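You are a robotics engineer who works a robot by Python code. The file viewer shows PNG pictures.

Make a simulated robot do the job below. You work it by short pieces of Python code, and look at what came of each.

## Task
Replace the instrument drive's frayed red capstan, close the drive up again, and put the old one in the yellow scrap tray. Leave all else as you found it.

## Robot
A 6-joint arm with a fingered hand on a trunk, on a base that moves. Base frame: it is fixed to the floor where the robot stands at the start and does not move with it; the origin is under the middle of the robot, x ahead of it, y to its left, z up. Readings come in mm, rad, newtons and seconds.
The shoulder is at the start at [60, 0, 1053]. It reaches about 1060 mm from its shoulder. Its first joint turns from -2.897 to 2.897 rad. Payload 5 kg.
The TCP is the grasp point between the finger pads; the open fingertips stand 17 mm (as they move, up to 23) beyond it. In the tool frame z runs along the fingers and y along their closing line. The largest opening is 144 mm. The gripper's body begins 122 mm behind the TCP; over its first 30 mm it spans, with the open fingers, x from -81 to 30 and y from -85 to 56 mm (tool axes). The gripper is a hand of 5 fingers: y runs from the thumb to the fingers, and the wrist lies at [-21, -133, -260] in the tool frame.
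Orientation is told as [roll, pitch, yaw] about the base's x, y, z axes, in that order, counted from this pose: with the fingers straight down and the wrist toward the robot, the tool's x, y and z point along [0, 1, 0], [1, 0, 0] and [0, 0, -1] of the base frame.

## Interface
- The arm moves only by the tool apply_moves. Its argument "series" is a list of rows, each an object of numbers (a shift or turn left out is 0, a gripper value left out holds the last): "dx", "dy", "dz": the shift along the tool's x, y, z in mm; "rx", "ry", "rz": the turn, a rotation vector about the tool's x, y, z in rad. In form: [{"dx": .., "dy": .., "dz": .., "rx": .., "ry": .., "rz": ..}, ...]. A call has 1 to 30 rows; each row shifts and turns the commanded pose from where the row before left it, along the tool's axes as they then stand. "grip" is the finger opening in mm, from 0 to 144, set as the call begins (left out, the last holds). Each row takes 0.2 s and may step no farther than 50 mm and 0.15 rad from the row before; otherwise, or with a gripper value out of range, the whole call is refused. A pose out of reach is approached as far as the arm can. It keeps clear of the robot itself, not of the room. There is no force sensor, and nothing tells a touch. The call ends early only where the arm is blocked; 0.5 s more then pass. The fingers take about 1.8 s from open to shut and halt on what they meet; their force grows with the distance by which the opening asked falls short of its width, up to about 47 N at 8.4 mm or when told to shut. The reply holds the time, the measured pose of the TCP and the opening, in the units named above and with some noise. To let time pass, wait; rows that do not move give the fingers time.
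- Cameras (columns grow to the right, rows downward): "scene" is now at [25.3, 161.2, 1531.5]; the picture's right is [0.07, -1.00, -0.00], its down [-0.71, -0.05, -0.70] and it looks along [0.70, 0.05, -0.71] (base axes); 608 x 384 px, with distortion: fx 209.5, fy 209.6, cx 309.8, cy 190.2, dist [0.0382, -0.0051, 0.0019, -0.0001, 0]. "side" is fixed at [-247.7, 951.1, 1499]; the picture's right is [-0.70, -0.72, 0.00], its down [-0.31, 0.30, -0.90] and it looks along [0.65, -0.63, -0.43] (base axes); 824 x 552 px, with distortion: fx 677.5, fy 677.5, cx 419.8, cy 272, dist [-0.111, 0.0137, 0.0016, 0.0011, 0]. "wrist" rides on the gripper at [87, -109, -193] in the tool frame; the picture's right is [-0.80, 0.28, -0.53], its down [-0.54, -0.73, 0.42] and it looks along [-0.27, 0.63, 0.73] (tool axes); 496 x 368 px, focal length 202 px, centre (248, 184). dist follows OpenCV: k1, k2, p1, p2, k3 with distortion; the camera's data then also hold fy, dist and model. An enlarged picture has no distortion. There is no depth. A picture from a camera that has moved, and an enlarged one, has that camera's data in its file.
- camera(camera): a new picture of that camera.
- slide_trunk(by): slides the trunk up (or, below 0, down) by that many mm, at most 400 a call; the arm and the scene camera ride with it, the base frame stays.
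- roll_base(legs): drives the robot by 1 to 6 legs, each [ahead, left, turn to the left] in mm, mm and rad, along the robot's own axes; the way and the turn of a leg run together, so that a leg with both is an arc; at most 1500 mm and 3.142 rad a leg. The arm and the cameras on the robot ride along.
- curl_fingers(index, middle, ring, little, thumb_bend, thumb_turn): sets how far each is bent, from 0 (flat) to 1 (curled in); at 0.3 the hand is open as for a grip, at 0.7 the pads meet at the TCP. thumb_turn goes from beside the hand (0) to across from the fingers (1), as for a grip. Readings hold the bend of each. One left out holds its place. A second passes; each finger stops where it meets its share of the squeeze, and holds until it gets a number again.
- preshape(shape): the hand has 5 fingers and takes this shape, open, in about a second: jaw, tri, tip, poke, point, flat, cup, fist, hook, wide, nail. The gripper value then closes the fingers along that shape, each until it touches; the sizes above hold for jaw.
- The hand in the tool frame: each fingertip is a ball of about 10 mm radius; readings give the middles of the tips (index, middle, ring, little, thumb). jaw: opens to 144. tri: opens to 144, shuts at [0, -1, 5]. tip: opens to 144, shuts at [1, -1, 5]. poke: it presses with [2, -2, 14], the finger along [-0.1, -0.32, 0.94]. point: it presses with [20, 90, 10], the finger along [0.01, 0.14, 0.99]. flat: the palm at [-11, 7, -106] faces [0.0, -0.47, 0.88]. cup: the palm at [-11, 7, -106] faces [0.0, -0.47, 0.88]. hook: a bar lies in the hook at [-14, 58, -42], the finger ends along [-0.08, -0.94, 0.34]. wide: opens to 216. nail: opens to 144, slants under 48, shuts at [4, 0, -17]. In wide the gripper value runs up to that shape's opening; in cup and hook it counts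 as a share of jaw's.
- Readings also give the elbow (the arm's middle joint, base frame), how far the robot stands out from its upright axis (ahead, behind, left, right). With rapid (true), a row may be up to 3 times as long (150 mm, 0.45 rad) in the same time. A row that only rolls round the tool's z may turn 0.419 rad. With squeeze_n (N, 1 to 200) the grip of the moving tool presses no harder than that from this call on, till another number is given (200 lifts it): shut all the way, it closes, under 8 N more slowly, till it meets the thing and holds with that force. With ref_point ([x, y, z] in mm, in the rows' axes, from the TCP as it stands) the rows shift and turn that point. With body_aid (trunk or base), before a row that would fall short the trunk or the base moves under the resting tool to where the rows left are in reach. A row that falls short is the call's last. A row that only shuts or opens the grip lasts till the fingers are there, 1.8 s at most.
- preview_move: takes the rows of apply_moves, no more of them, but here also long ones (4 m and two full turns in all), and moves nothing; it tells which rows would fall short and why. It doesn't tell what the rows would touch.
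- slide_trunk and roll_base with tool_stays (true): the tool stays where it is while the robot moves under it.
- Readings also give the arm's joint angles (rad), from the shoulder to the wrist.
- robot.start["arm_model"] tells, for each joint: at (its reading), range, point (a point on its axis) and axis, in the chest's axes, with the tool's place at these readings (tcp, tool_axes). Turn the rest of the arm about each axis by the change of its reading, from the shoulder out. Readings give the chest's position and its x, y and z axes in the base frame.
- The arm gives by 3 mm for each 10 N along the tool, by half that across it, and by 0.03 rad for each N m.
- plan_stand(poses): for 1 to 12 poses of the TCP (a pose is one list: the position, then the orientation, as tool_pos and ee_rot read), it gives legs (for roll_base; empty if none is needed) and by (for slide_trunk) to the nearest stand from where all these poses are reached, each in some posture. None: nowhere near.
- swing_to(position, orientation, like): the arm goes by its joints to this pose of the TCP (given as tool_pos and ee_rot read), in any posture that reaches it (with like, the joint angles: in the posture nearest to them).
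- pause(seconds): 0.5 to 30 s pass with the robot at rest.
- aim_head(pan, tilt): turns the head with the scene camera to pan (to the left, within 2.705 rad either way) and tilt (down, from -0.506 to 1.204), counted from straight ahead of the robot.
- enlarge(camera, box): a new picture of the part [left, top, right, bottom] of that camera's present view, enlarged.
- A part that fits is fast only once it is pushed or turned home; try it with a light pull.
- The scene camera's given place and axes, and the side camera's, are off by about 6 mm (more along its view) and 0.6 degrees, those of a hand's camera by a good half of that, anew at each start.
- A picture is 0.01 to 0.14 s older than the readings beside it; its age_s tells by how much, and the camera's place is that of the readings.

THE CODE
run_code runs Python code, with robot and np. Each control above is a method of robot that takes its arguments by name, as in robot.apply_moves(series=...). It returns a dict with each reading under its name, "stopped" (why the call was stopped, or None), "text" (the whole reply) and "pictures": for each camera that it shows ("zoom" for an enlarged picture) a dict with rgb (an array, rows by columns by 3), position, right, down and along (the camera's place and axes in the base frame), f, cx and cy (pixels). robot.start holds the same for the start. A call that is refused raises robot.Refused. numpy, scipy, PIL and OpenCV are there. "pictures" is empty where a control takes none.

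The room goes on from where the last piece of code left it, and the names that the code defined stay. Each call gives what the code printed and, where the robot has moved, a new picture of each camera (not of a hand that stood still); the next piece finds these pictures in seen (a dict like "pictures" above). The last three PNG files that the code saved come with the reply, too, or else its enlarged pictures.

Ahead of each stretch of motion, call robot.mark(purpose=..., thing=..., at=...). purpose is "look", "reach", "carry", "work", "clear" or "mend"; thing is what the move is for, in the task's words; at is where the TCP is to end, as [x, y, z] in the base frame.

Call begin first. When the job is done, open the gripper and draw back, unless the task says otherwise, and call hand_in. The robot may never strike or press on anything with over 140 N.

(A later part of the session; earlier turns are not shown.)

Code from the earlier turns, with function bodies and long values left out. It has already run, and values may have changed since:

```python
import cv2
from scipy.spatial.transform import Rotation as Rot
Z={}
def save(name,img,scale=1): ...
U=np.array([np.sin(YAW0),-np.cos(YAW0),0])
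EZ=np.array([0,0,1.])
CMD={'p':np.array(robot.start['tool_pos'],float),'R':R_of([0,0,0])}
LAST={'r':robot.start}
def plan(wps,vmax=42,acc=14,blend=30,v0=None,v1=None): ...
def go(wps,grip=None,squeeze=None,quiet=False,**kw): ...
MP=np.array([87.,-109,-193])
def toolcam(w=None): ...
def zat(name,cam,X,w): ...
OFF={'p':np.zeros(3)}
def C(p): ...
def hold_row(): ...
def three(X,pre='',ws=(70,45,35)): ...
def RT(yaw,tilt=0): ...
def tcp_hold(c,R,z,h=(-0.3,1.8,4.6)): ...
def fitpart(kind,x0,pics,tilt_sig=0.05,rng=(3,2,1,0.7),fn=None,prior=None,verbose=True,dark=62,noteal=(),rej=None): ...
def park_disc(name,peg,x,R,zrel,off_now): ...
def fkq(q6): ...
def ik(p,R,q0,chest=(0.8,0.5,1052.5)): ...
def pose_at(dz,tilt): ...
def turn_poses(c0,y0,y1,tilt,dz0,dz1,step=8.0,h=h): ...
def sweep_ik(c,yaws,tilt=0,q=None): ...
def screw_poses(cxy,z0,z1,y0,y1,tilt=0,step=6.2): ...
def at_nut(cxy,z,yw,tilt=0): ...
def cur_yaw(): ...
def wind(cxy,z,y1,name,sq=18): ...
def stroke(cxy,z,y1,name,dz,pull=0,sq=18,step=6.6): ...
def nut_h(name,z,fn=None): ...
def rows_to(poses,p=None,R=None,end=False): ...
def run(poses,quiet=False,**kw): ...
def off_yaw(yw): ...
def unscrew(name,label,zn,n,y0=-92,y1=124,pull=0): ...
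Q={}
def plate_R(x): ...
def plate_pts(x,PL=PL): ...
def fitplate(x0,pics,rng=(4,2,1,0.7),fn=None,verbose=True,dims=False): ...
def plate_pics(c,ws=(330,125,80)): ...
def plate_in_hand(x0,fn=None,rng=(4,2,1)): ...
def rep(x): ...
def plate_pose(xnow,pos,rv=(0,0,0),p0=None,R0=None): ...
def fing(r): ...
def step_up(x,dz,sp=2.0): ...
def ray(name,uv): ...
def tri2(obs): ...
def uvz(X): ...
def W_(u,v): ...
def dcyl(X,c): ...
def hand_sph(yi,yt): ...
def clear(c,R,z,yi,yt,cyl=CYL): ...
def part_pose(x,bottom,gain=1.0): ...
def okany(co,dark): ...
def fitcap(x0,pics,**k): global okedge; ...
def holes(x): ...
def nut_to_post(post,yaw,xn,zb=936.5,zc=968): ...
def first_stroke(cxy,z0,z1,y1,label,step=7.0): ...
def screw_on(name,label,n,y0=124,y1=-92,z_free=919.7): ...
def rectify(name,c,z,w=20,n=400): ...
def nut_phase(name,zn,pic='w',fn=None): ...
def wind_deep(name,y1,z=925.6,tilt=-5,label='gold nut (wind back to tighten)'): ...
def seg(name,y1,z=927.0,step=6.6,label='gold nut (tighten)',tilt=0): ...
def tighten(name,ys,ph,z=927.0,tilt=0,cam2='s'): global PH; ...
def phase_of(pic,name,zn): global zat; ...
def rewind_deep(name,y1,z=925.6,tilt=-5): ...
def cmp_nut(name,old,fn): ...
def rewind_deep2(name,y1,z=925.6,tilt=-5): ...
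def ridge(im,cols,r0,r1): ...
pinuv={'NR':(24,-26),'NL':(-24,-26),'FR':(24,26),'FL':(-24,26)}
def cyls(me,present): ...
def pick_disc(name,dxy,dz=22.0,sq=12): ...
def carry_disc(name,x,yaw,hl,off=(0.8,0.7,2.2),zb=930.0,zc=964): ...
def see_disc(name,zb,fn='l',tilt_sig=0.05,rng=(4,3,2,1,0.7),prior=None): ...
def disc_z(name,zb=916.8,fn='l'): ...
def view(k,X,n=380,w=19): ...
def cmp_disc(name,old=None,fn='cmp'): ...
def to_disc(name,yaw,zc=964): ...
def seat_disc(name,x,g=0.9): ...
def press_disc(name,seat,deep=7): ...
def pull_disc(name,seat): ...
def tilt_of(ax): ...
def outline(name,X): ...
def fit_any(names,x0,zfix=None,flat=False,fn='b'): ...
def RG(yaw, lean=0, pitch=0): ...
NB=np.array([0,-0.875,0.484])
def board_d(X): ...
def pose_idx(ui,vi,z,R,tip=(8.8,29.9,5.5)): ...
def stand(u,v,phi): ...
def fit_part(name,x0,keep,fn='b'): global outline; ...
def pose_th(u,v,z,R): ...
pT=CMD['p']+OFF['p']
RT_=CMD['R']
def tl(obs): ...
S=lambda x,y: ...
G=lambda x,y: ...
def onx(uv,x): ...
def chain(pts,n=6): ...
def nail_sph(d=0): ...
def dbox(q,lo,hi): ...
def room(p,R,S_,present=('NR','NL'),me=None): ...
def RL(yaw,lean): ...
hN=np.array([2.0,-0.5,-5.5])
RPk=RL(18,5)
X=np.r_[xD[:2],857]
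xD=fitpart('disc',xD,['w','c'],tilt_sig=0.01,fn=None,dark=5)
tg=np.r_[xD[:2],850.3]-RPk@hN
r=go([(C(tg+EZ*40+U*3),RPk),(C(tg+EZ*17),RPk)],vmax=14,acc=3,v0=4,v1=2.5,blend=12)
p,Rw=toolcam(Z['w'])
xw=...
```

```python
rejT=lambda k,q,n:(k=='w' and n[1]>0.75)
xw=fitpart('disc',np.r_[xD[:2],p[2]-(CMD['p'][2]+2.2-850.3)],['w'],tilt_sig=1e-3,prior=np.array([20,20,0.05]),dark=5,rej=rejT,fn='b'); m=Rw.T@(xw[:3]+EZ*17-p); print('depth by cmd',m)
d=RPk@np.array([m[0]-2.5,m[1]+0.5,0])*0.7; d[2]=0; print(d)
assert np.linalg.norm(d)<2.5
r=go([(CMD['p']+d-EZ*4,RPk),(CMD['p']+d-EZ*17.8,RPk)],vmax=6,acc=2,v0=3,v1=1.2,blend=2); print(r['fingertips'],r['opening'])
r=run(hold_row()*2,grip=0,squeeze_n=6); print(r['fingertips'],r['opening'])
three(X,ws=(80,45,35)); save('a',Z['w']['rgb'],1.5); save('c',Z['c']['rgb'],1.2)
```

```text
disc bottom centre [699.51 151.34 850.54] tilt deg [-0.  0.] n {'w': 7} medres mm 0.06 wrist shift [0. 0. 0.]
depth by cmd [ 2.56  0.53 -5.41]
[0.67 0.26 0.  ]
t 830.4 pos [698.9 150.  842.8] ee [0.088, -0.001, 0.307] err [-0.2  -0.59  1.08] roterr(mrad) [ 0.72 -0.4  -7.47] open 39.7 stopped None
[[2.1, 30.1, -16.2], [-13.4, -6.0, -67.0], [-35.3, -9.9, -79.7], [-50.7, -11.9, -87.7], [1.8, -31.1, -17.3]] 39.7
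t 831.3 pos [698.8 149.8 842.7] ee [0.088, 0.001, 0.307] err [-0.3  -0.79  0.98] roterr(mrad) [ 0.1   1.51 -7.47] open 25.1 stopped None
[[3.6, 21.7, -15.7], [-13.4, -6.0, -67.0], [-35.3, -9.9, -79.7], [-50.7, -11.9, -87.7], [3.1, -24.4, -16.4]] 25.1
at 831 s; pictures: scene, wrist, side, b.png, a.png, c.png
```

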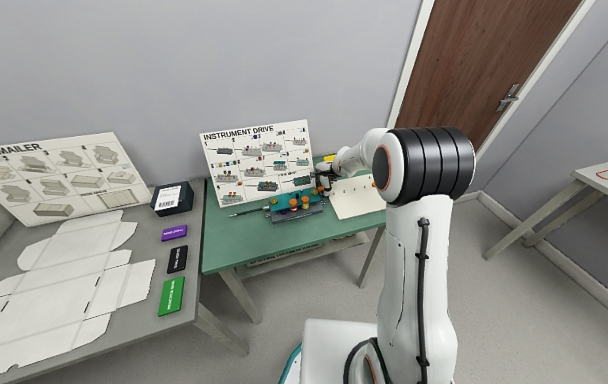

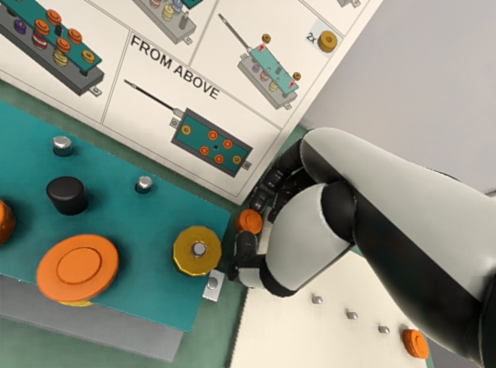

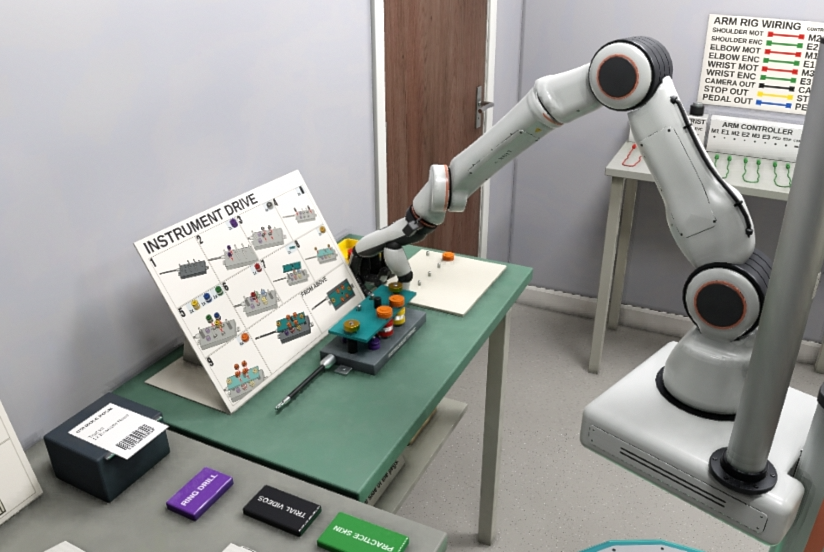

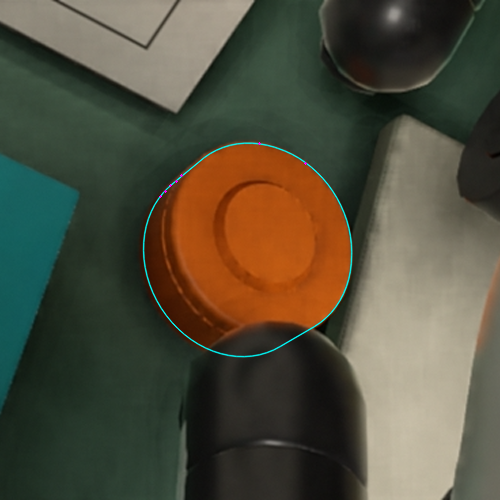

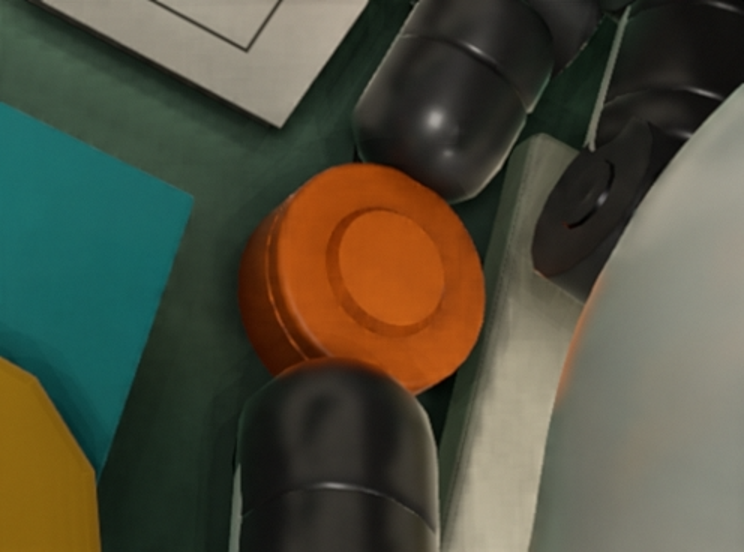

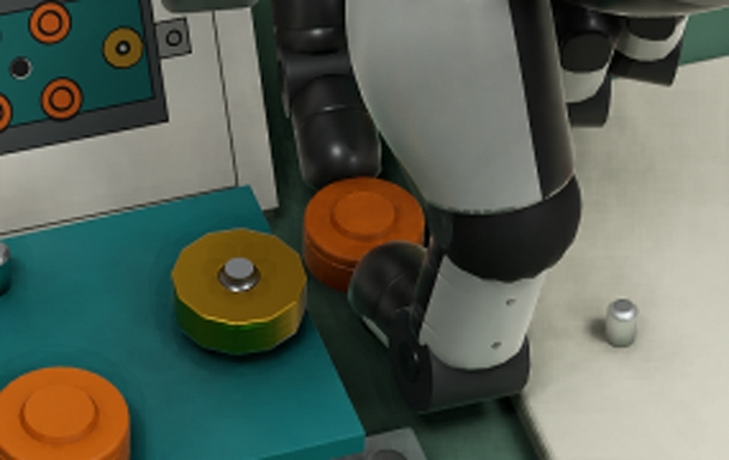

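```python
def inhand(fn='b',x0=None):
    p,Rw=toolcam(); c=p+Rw@np.array([3.2,-1,-11]); zat('w','wrist',c,80); p,Rw=toolcam(Z['w'])
    return Z['w']['rgb'].copy()
robot.mark(purpose='carry',thing='orange disc',at=[float(a) for a in np.r_[Q['pinFR'][:2],912.]])
A0=inhand()
r=go([(CMD['p']+EZ*12,RPk)],vmax=4,acc=1.5,v0=1.5,v1=3,squeeze=9); print(r['fingertips'],r['opening'])
A1=inhand()
r=robot.pause(seconds=1.0); print(r['fingertips'],r['opening'])
A2=inhand()
save('a',np.hstack([a[60:320,110:390] for a in(A0,A1,A2)]),1.4)
zat('c','scene',X+EZ*10,35); save('c',Z['c']['rgb'],1.2)
```

```text
t 832.8 pos [699.2 152.2 856.2] ee [0.088, 0.001, 0.307] err [0.08 1.66 2.44] roterr(mrad) [ 0.1   1.51 -7.47] open 22.7 stopped None
[[3.0, 19.8, -16.3], [-11.3, -4.6, -82.3], [-36.0, -7.2, -91.6], [-52.0, -8.5, -100.0], [3.4, -23.7, -17.3]] 22.7
[[3.0, 19.8, -16.3], [-11.5, -3.1, -82.9], [-35.5, -6.3, -93.0], [-52.0, -8.5, -100.0], [3.4, -23.7, -17.3]] 21.2
at 834 s; pictures: scene, wrist, side, a.png, c.png
```

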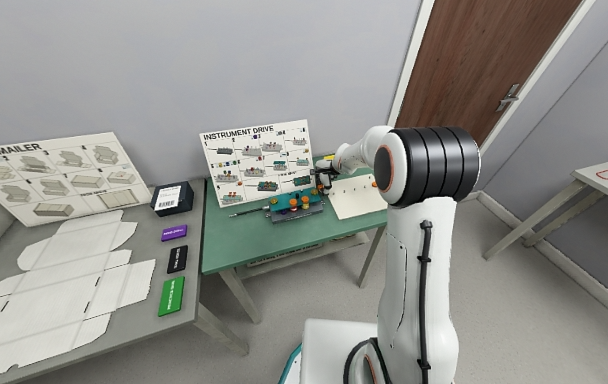

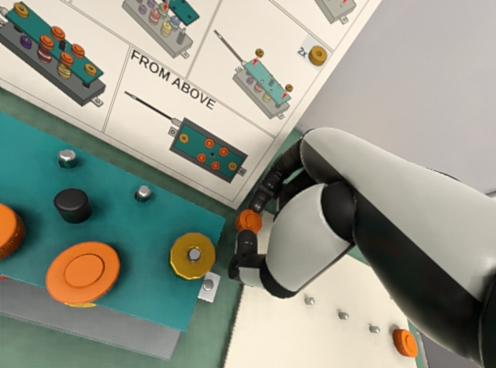

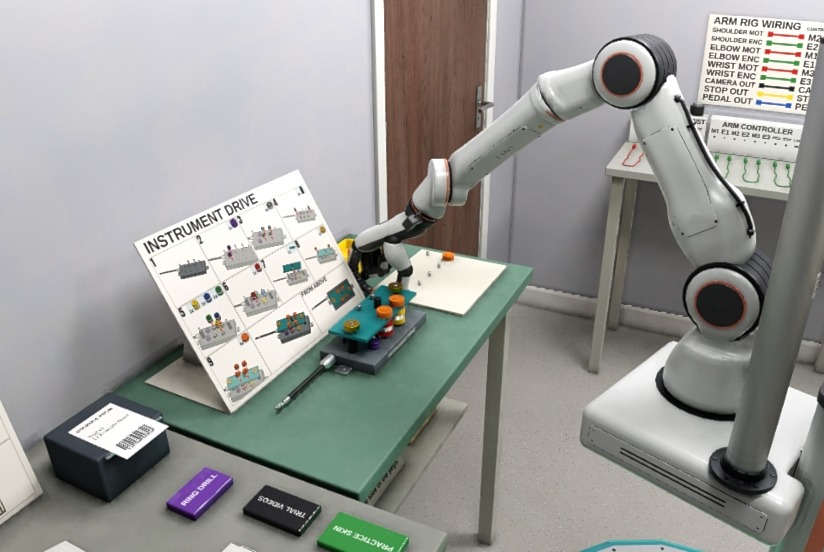

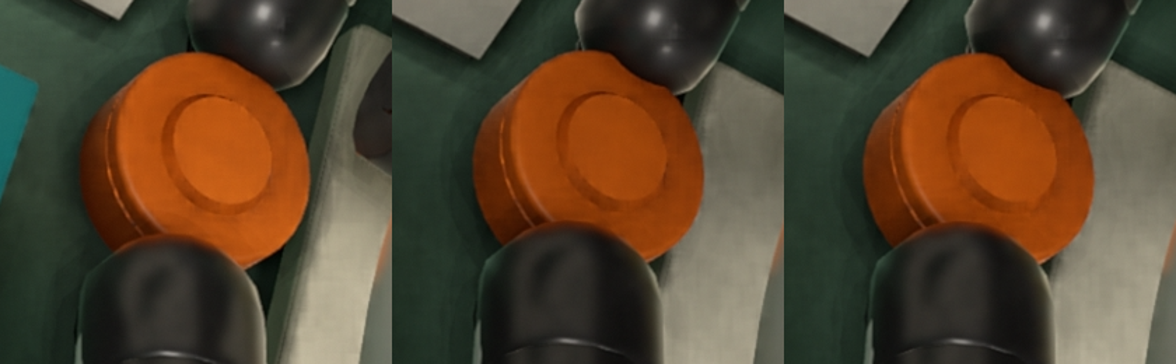

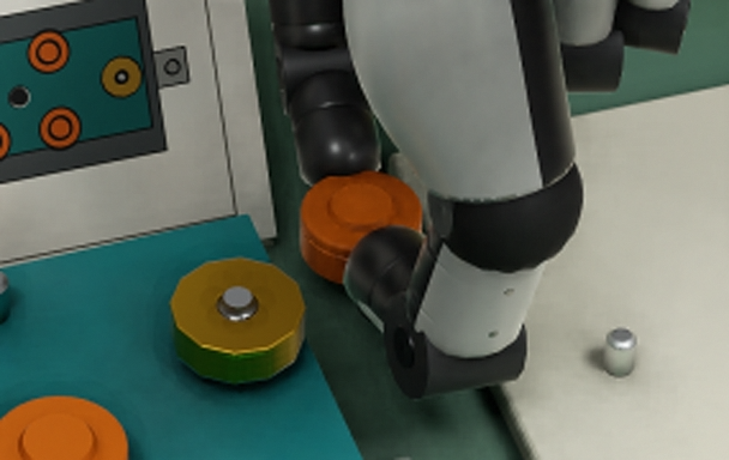

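```python
g=lambda A:cv2.cvtColor(A[90:260,180:330],cv2.COLOR_RGB2GRAY).astype(np.float32)
print('shift px',cv2.phaseCorrelate(g(A1),g(A2)))
RPl=RL(51,5); hD=np.array([3.0,-1.0,-5.0]); pin=Q['pinFR']
for zb in(930,920,917.5): print(zb,room(np.r_[pin[:2],zb]-RPl@hD,RPl,nail_sph(8)))
OFF['p']=np.array([0.8,0.7,2.3]); end=C(np.r_[pin[:2],930.]-RPl@hD)
p=CMD['p']
wps=[(np.r_[p[:2],915]+U*4,RPk),(np.r_[W_(118,35),948],RL(26,5)),(np.r_[end[:2],948],RPl),(end,RPl)]
ps=plan(wps,blend=[25,30,(30,14)],vmax=22,acc=4,v0=4,v1=2.5)
for q,R_ in ps[::2]: print(np.round(uvz(q)),room(q+OFF['p'],R_,np.vstack([nail_sph(8),[3,-1,-12,15]])))
```

```text
shift px ((-0.6015396670589155, 0.8849326446090942), 0.7613838140699598)
930 {'nutR': 10.1, 'dNR': 12.3}
920 {'plate': 6.8, 'nutR': 2.2, 'dNR': 7.0}
917.5 {'plate': 4.3, 'nutR': 0.5, 'dNR': 5.9}
[126.  72. 858.] {'mat': 7.0, 'board': 5.8}
[128.  72. 877.] {'board': 6.8}
[129.  68. 913.] {}
[118.  41. 942.] {}
[ 92.  33. 948.] {}
[ 63.  30. 948.] {}
[ 37.  28. 948.] {}
[ 26.  27. 931.] {}
[ 26.  27. 922.] {'plate': 7.7, 'knob': 13.6, 'nutR': 10.1, 'dNR': 12.3}
at 834 s; pictures: none, as the robot has not moved
```

```python
r=run(ps); print(r['fingertips'],r['opening'])
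pics=three(np.r_[pin[:2],936],ws=(80,45,35))
x=fitpart('disc',np.r_[pin[:2],930],pics,fn='l',tilt_sig=0.1,rng=(4,3,2,1,0.7)); print('off pin',x[:2]-pin[:2])
save('s',Z['s']['rgb'],1.2)
```

```text
t 837.4 pos [623.7 229.  924.5] ee [0.088, 0.005, 0.887] err [1.71 0.33 2.09] roterr(mrad) [-3.17  3.41 -2.74] open 21.1 stopped None
[[4.7, 18.4, -16.3], [-11.5, -3.1, -82.9], [-35.5, -6.3, -93.0], [-52.0, -8.5, -100.0], [3.0, -23.1, -17.3]] 21.1
disc bottom centre [620.59 229.04 931.34] tilt deg [ 0.24 -0.83] n {'w': 49, 's': 62, 'c': 26} medres mm 0.05 wrist shift [0.01 0.05 0.47]
off pin [ 0.45 -1.14]
at 837 s; pictures: scene, wrist, side, l.png, s.png
```

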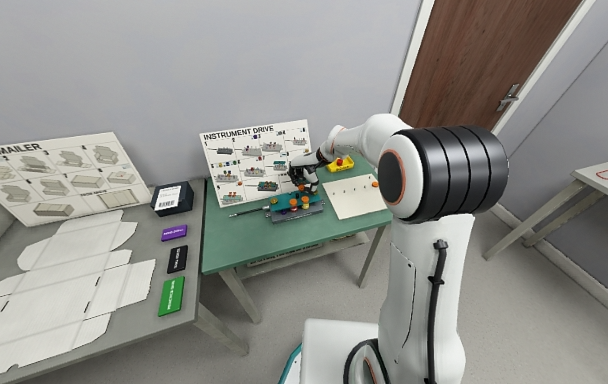

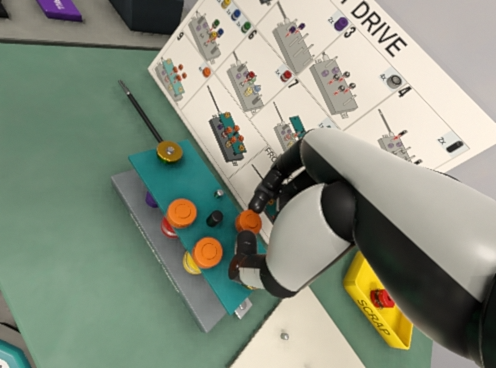

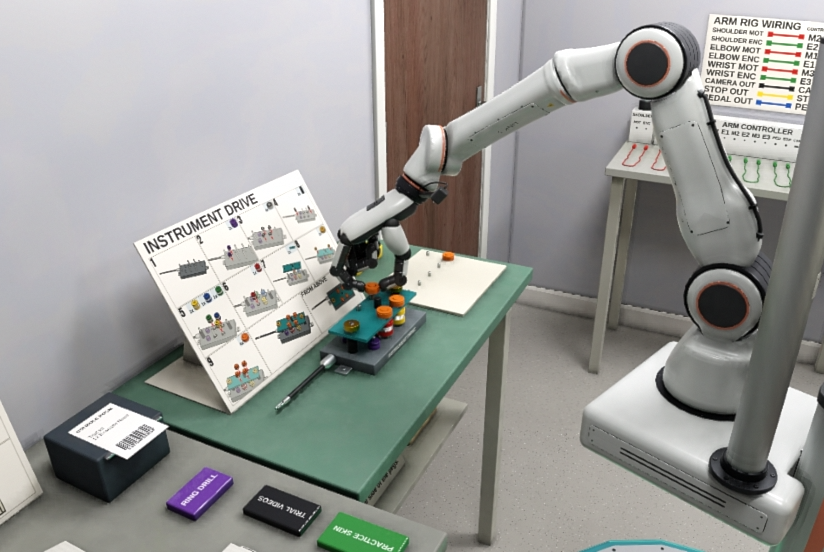

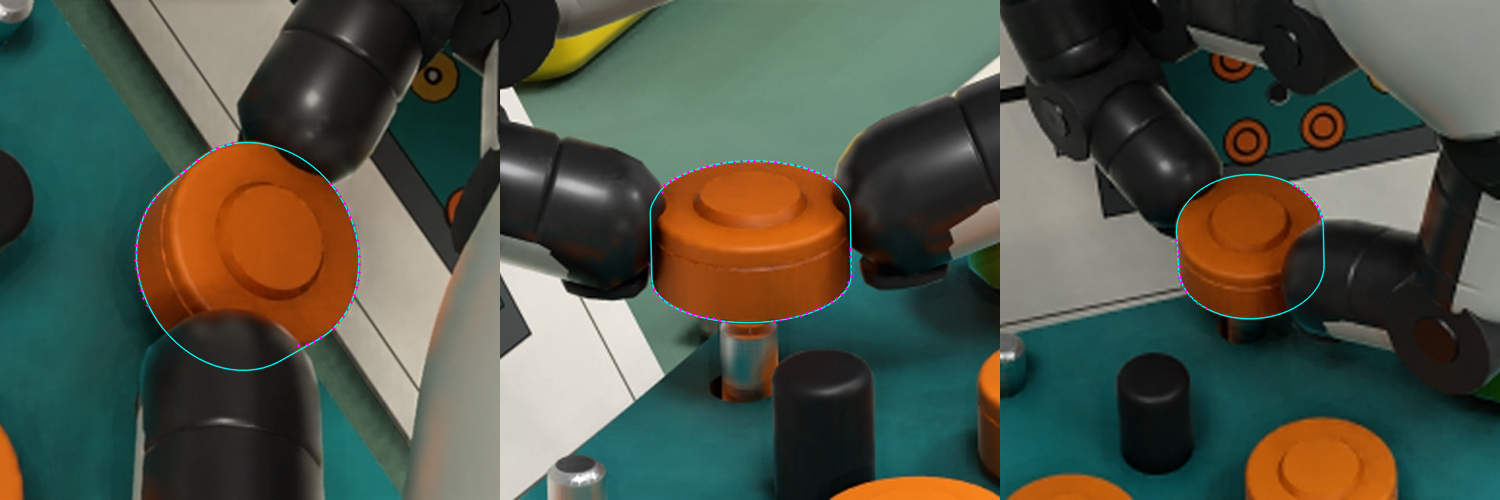

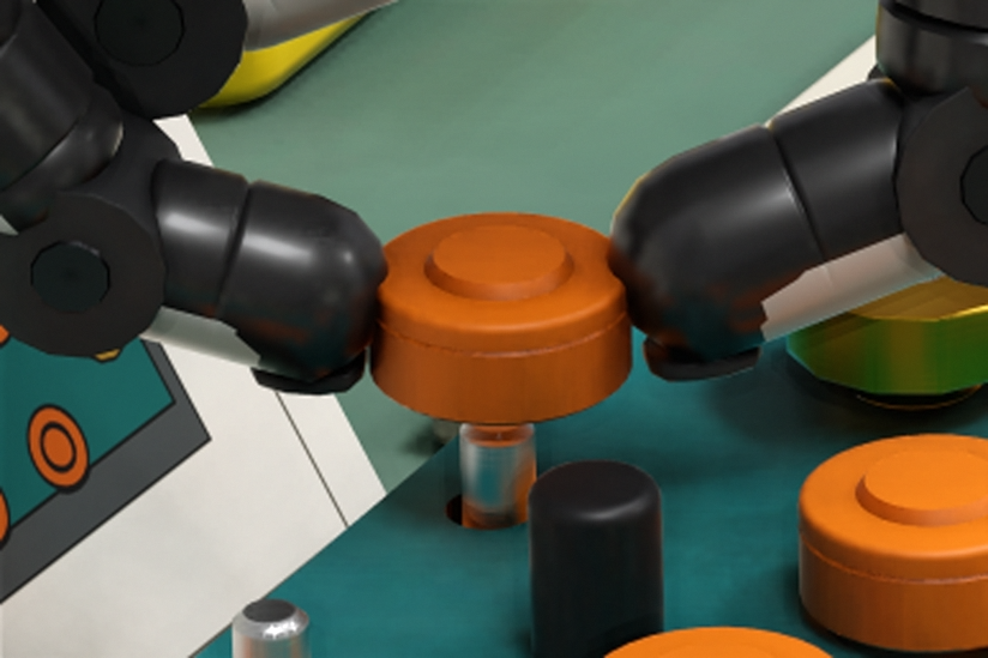

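```python
d=np.r_[(pin[:2]-x[:2])*0.9,0]; R=CMD['R']
sN=CMD['p']+d+EZ*(918.0-x[2])
r=go([(CMD['p']+d-EZ*2,R),(sN,R)],vmax=2.6,acc=1,v0=2,v1=1.2,blend=1); print(r['fingertips'],r['opening'])
pics=three(np.r_[pin[:2],924],ws=(80,45,35))
x=fitpart('disc',np.r_[pin[:2],918],pics,fn='l',tilt_sig=0.05,rng=(3,2,1,0.7)); print('off pin',x[:2]-pin[:2])
```

```text
t 839.0 pos [621.9 231.  911.5] ee [0.088, 0.005, 0.887] err [0.36 1.33 2.46] roterr(mrad) [-3.17  3.41 -2.74] open 21.1 stopped None
[[4.7, 18.4, -16.3], [-11.5, -3.1, -82.9], [-35.5, -6.3, -93.0], [-52.0, -8.5, -100.0], [3.0, -23.1, -17.3]] 21.1
disc bottom centre [620.38 229.97 918.58] tilt deg [-1.91 -3.38] n {'w': 25, 's': 33, 'c': 32} medres mm 0.05 wrist shift [-0.36  0.85  0.04]
off pin [ 0.24 -0.2 ]
at 839 s; pictures: scene, wrist, side, l.png
```

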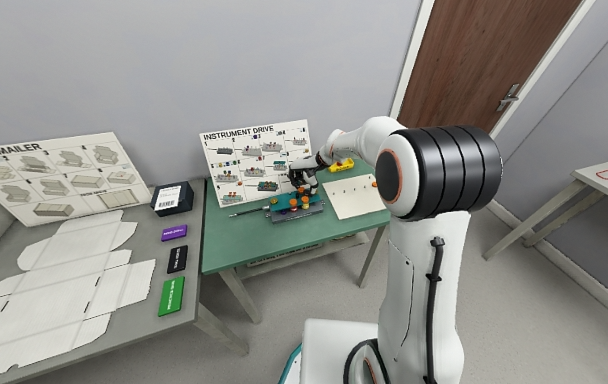

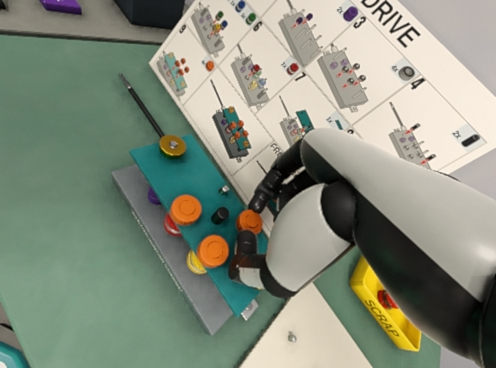

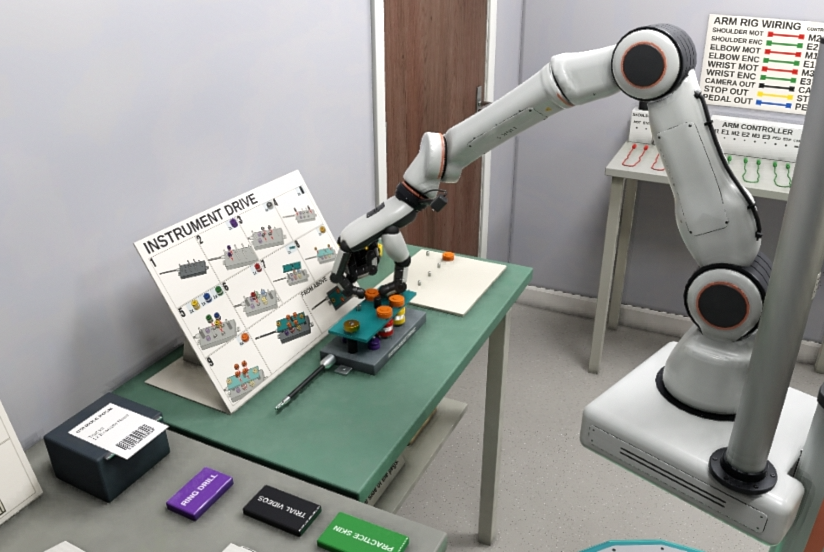

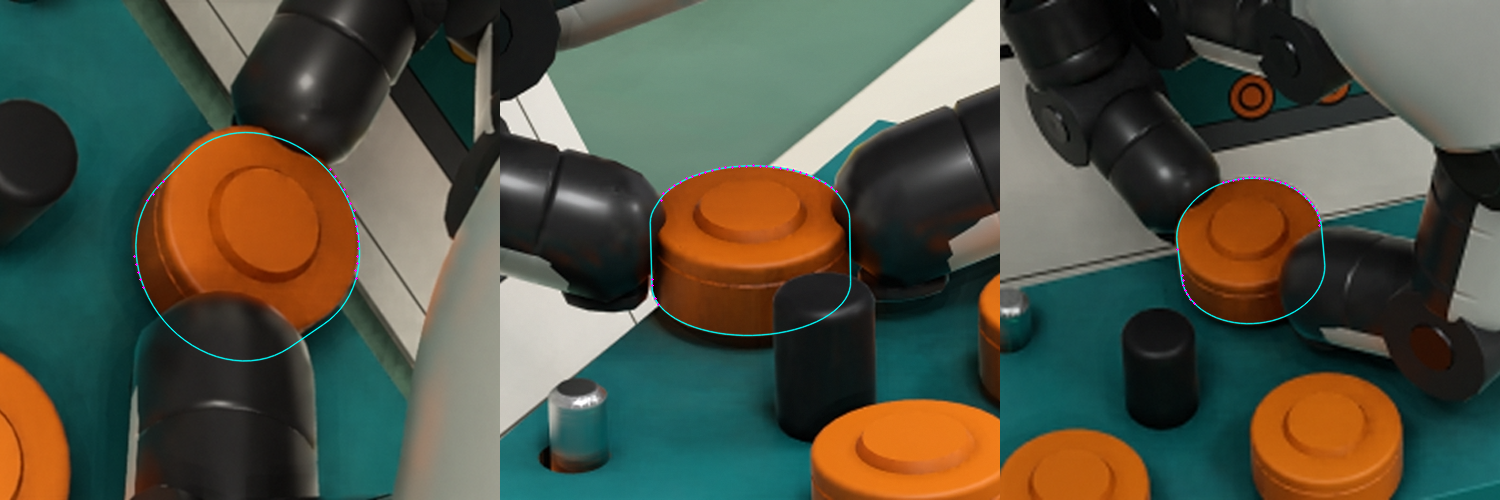

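```python
robot.mark(purpose='clear',thing='orange disc',at=[float(a) for a in np.r_[pin[:2],958.]])
r=run([(CMD['p']+EZ*0.4,R)],grip=32,squeeze_n=12); print(r['fingertips'],r['opening'])
R52=RT(52); tg=tcp_hold(pin,R52,927.6)
r=go([(CMD['p']+EZ*22,R),(C(np.r_[tg[:2],960]),R52)],vmax=14,acc=4,v0=3,v1=4,blend=10)
r=robot.preshape(shape='tri'); LAST['r']=r; print(r['fingertips'],r['opening'])
cmp_disc('dFR',fn='a')
x=see_disc('dFR',918)
print(clear(pin,R52,927.6,26.5,27.5,cyls('FR',['NR','NL'])), pinuv)
```

```text
t 840.5 pos [621.9 230.9 911.6] ee [0.088, 0.005, 0.887] err [0.33 1.25 2.16] roterr(mrad) [-3.17  3.41 -2.74] open 32.0 stopped None
[[3.4, 27.4, -16.4], [-12.9, -5.8, -68.1], [-34.9, -11.6, -81.7], [-51.7, -12.2, -91.5], [2.6, -27.8, -17.3]] 32.0
t 842.4 pos [619.5 228.3 960.4] ee [0.001, -0.002, 0.897] err [1.5  0.01 2.72] roterr(mrad) [  1.68  -0.49 -10.72] open 32.4 stopped None
[[11.6, 81.4, 5.5], [-12.8, 72.7, 6.4], [-35.0, -10.3, -78.4], [-52.3, -11.1, -87.5], [1.2, -80.7, 2.6]] 133.7
    dFR vs sd_o : higher by 1.06 mm, sideways 0.24, corr 0.96, n 32053
disc bottom centre [619.85 230.03 917.89] tilt deg [0.2  0.26] n {'w': 79, 's': 56, 'c': 66} medres mm 0.06 wrist shift [-0.03  0.58  0.81]
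   off pin [-0.29 -0.15]
{'knob': 20.7, 'nutR': 4.7, 'nutL': 76.5, 'NR': 4.8, 'NL': 43.4, 'FL': 14.5} {'NR': (24, -26), 'NL': (-24, -26), 'FR': (24, 26), 'FL': (-24, 26)}
at 844 s; pictures: scene, wrist, side, a.png, l.png
```

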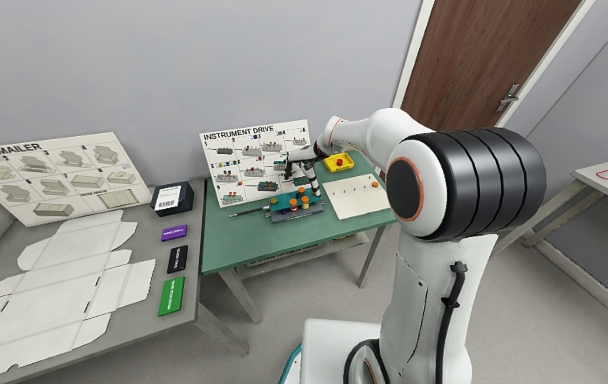

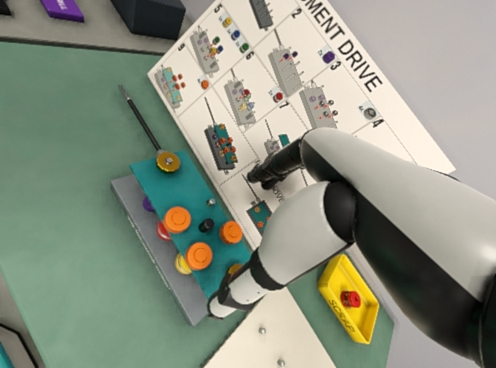

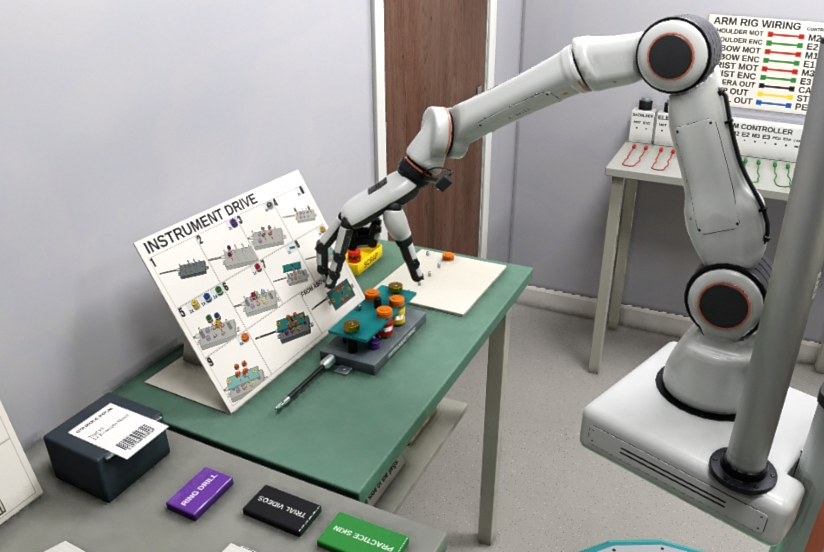

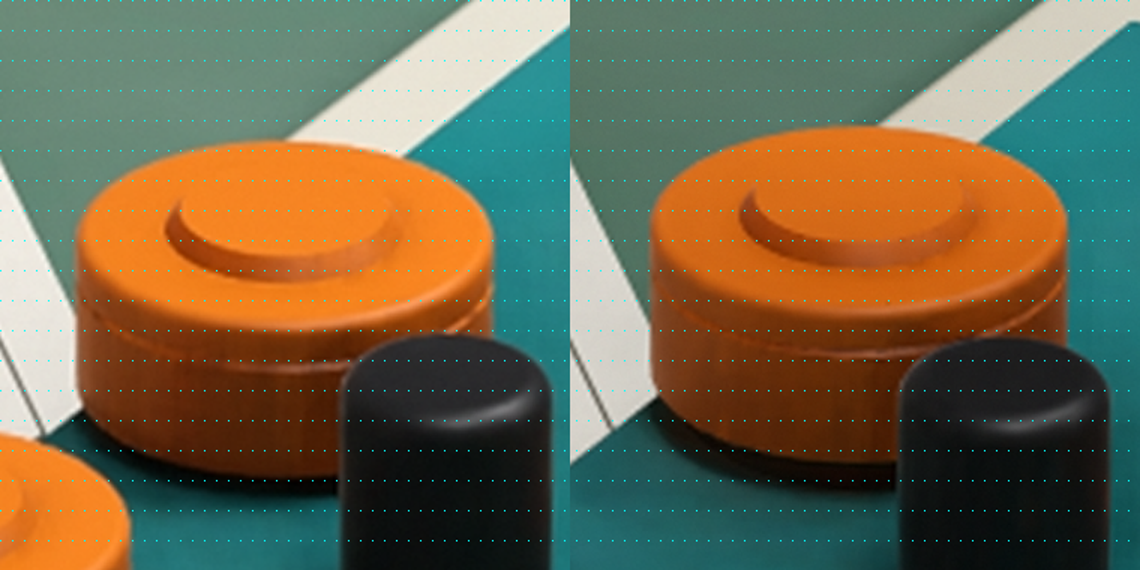

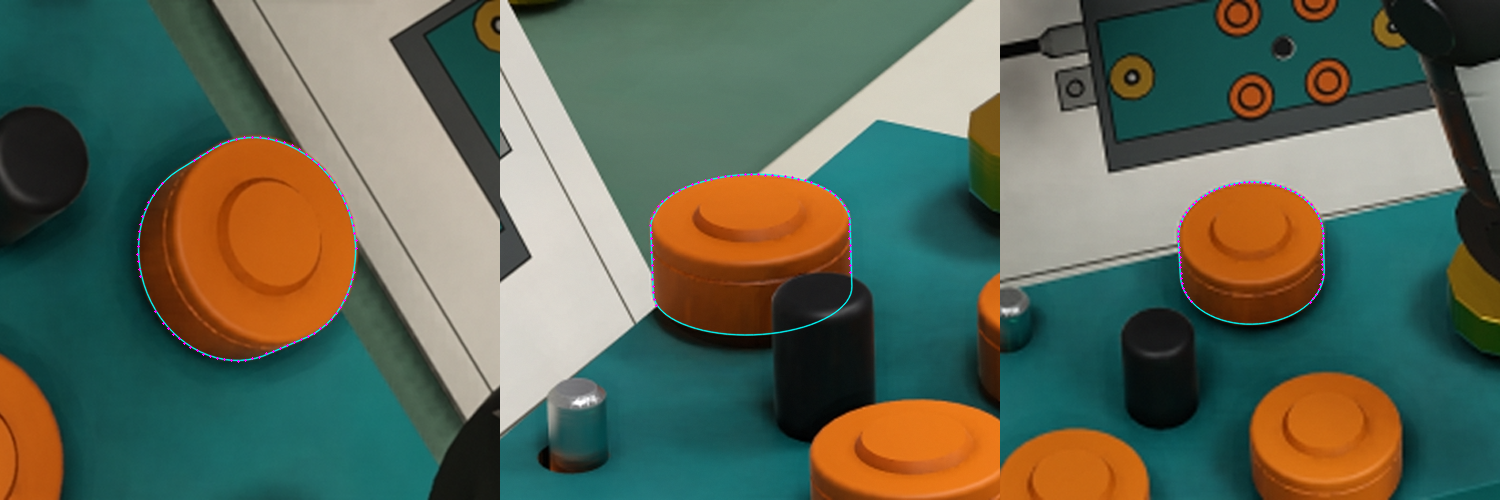

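```python
OFF['p']=np.array([0.9,0.7,2.3]); seat=C(np.r_[pin[:2],916.6]-R52@np.array([-0.2,1.8,15.3]))
robot.mark(purpose='reach',thing='orange disc',at=[float(a) for a in seat+OFF['p']])
r=go([(seat+EZ*19,R52)],vmax=1.3,acc=1,v0=1,v1=1,grip=35,squeeze=30); print(r['fingertips'],r['opening'])
three(np.r_[pin[:2],924])
xw=fitpart('disc',x,['w'],tilt_sig=1e-3,fn='b'); p,Rw=toolcam(Z['w']); print('free depth',Rw.T@(xw[:3]-p))
xw=fitpart('disc',np.r_[pin[:2],p[2]-(CMD['p'][2]+2.3-917.9)],['w'],tilt_sig=1e-3,prior=np.array([20,20,0.05]),verbose=False); print('depth by cmd',Rw.T@(xw[:3]-p))
```

```text
t 847.2 pos [619.4 230.3 950.5] ee [0.003, -0.002, 0.897] err [1.46 2.08 1.92] roterr(mrad) [  2.92   1.08 -10.71] open 33.4 stopped None
[[11.3, 27.1, 6.6], [-11.3, 27.7, 5.3], [-35.5, -9.8, -77.8], [-51.5, -11.1, -88.3], [-0.4, -29.4, 3.6]] 33.4
disc bottom centre [618.69 230.46 919.07] tilt deg [0.2  0.26] n {'w': 53} medres mm 0.03 wrist shift [0. 0. 0.]
free depth [ 0.35  1.04 32.15]
depth by cmd [-0.01  1.5  32.97]
at 847 s; pictures: scene, wrist, side, b.png
```

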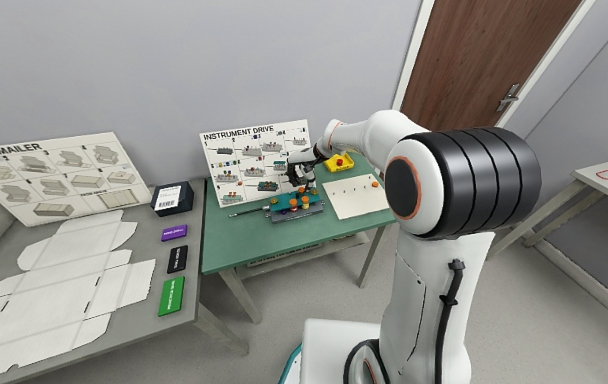

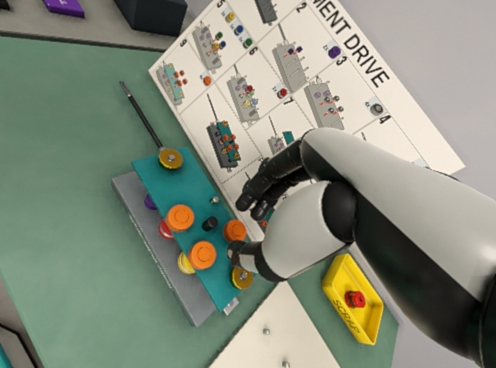

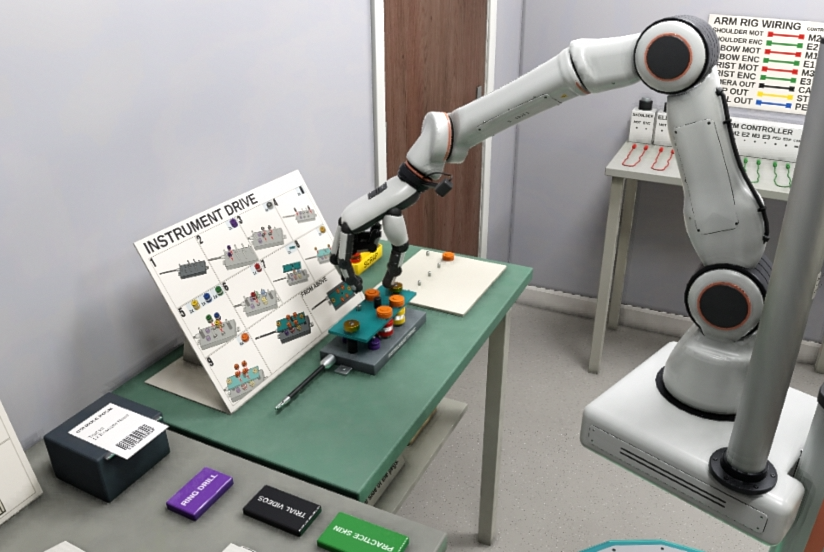

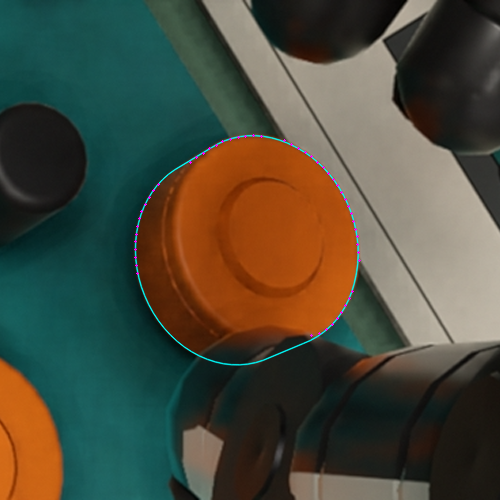

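```python
dd=R52@np.array([0.3,-0.4,0]); seat=seat+dd
r=go([(seat+EZ*1.4,R52)],vmax=6,acc=2,v0=3,v1=1.5)
r=run(hold_row()*2,grip=0,squeeze_n=12); print(r['fingertips'],r['opening'])
dz=press_disc('dFR',seat)
```

```text
t 848.8 pos [619.1 229.4 934.4] ee [0.001, -0.002, 0.897] err [1.57 1.37 3.42] roterr(mrad) [  1.68  -0.49 -10.72] open 33.4 stopped None
t 850.1 pos [619.4 229.6 934.5] ee [0.003, -0.002, 0.897] err [1.87 1.57 3.52] roterr(mrad) [  2.92   1.08 -10.71] open 18.7 stopped None
[[13.3, 20.0, 5.6], [-11.9, 21.0, 4.8], [-35.0, -10.0, -84.9], [-51.6, -9.5, -92.7], [0.2, -19.8, 4.1]] 18.7
t 851.4 pos [619.2 229.6 930.9] ee [0.001, -0.009, 0.894] err [1.67 1.56 8.32] roterr(mrad) [  7.16  -4.84 -13.71] open 18.7 stopped None
[[12.2, 17.8, 4.7], [-13.0, 19.5, 4.8], [-35.8, -5.9, -93.1], [-53.9, -6.6, -100.4], [0.2, -19.8, 4.1]] 18.7
    dFR vs sd_o : higher by -0.02 mm, sideways -0.03, corr 0.88, n 22017
at 851 s; pictures: scene, wrist, side, a.png
```

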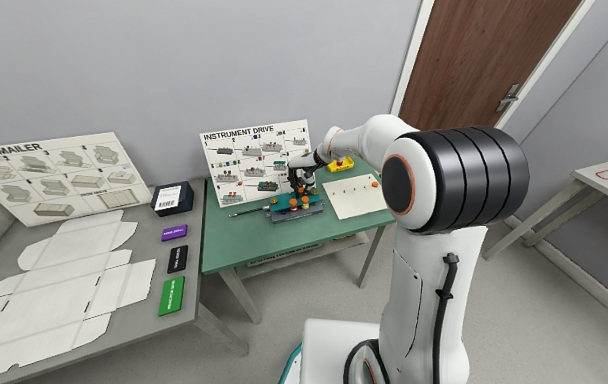

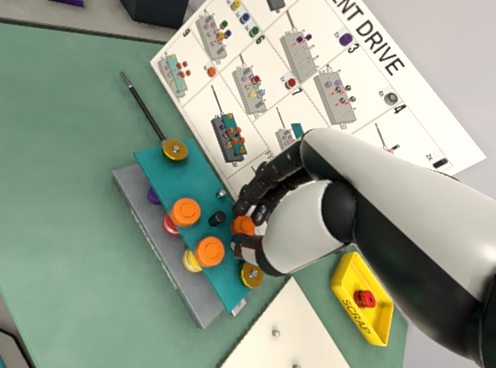

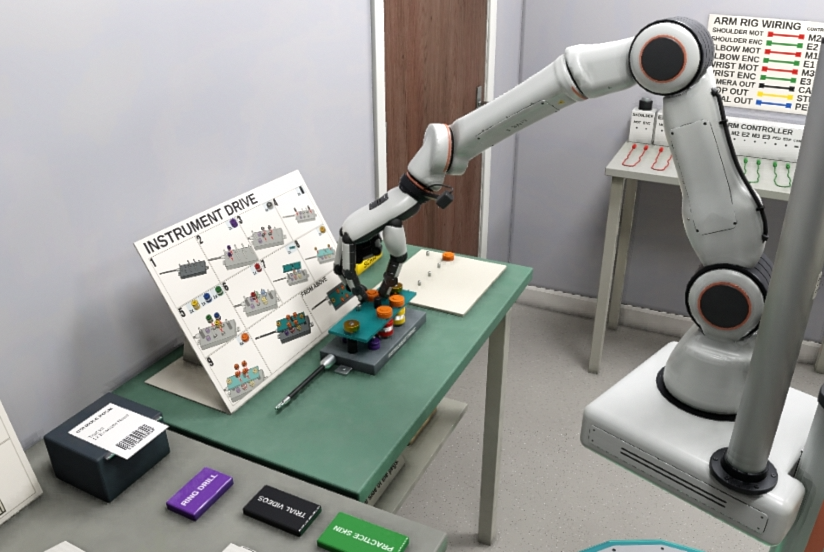

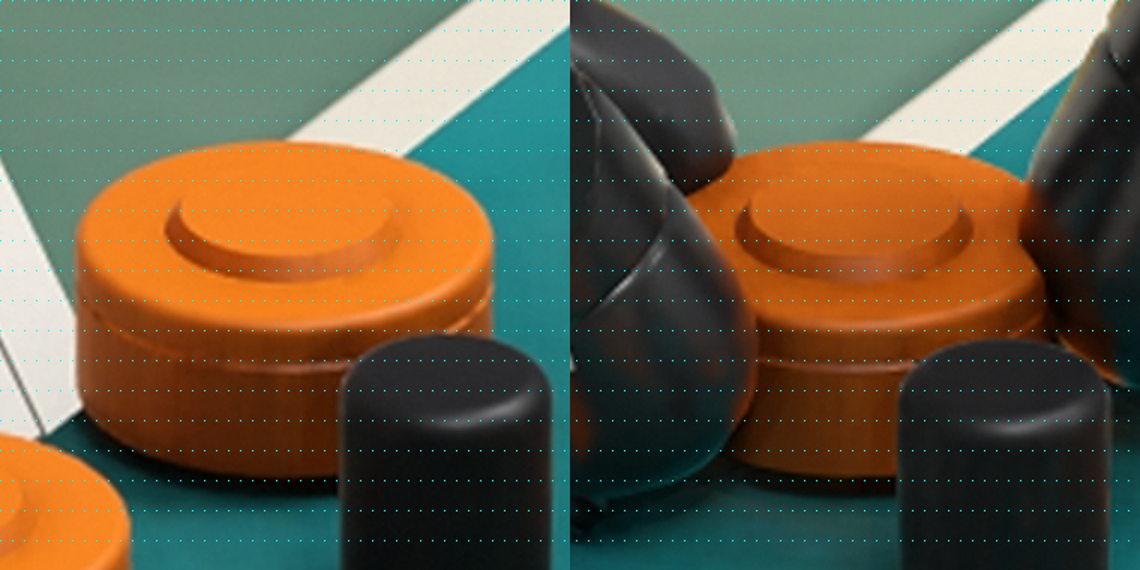

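```python
dz=pull_disc('dFR',seat)
```

```text
t 852.6 pos [618.4 228.8 932.3] ee [0.004, -0.001, 0.898] err [0.87 0.77 1.52] roterr(mrad) [ 2.75  2.48 -9.72] open 18.9 stopped None
[[13.3, 19.0, 6.0], [-13.0, 19.5, 4.8], [-35.8, -5.9, -93.1], [-52.1, -7.0, -99.6], [0.2, -19.8, 4.1]] 18.9
    dFR vs sd_o : higher by -0.02 mm, sideways 0.02, corr 0.88, n 21590
at 853 s; pictures: scene, wrist, side, b.png
```

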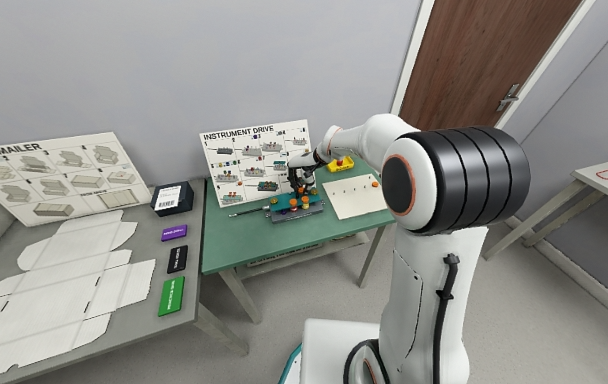

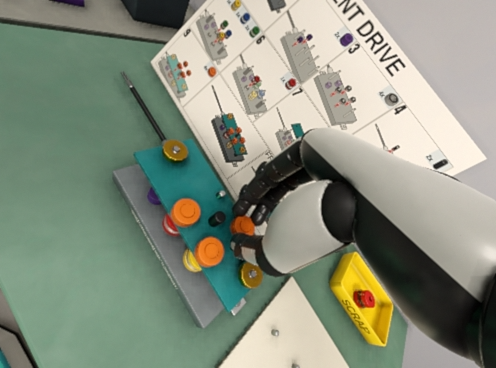

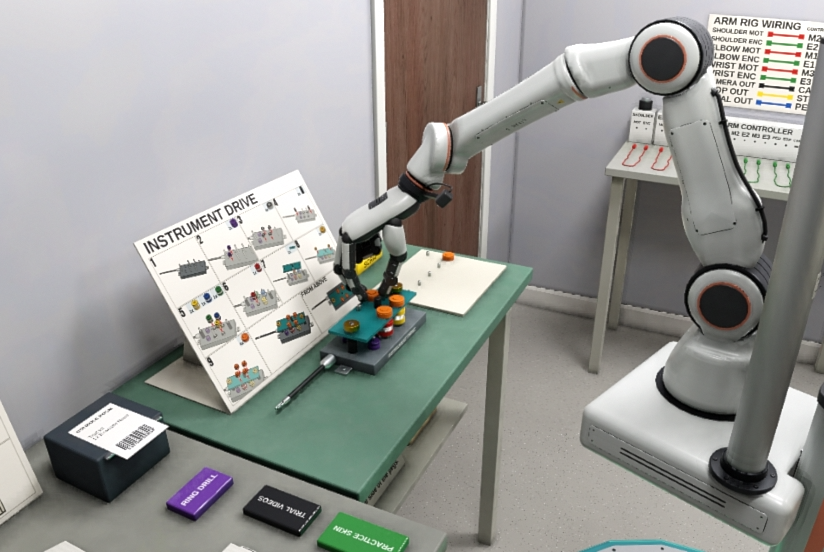

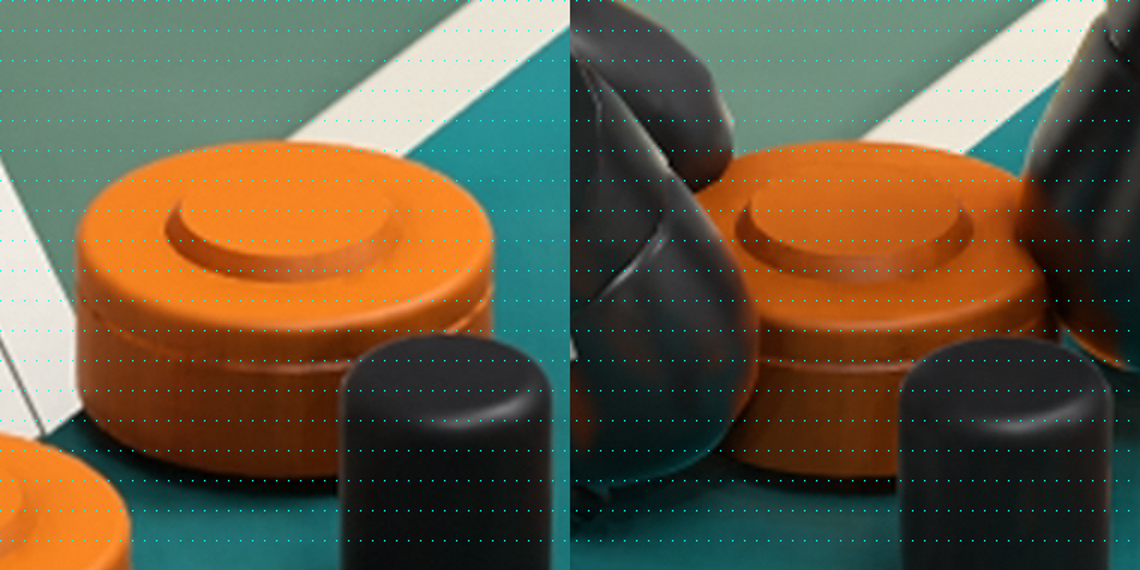

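```python
robot.mark(purpose='clear',thing='orange disc',at=[float(a) for a in np.r_[seat[:2],964.]])
r=run([(seat+EZ*0.6,CMD['R'])],grip=34,squeeze_n=12); print(r['fingertips'],r['opening'])
m=to_disc('dFL',10); print(m)
```

```text
t 854.1 pos [618.7 229.  932.3] ee [0.004, -0.001, 0.898] err [1.17 0.97 2.12] roterr(mrad) [ 2.75  2.48 -9.72] open 34.7 stopped None
[[12.5, 26.7, 5.0], [-13.1, 27.1, 6.2], [-34.8, -8.8, -80.7], [-51.5, -11.4, -90.9], [0.1, -28.1, 4.4]] 34.7
t 858.3 pos [730.4 -96.4 897.3] ee [0.001, 0.002, 0.171] err [-0.76 -0.18  2.19] roterr(mrad) [ 1.11  2.29 -3.72] open 34.7 stopped None
[[12.5, 26.7, 5.0], [-13.1, 27.1, 6.2], [-35.4, -10.3, -79.3], [-51.5, -11.5, -87.6], [0.1, -28.1, 4.4]] 34.7
disc bottom centre [733.19 -95.62 859.7 ] tilt deg [0.06 0.06] n {'s': 68, 'c': 64} medres mm 0.07 wrist shift [0. 0. 0.]
disc bottom centre [732.29 -94.97 861.64] tilt deg [-0. -0.] n {'w': 78} medres mm 0.04 wrist shift [0. 0. 0.]
disc in tool (free depth) [ 0.27  2.46 36.07]
disc in tool (depth by cmd) [-0.31  3.24 37.58] by fixed cams and cmd [-0.08  1.63 37.71]
[-0.04  2.55 37.05]
at 858 s; pictures: scene, wrist, side, a.png, b.png
```

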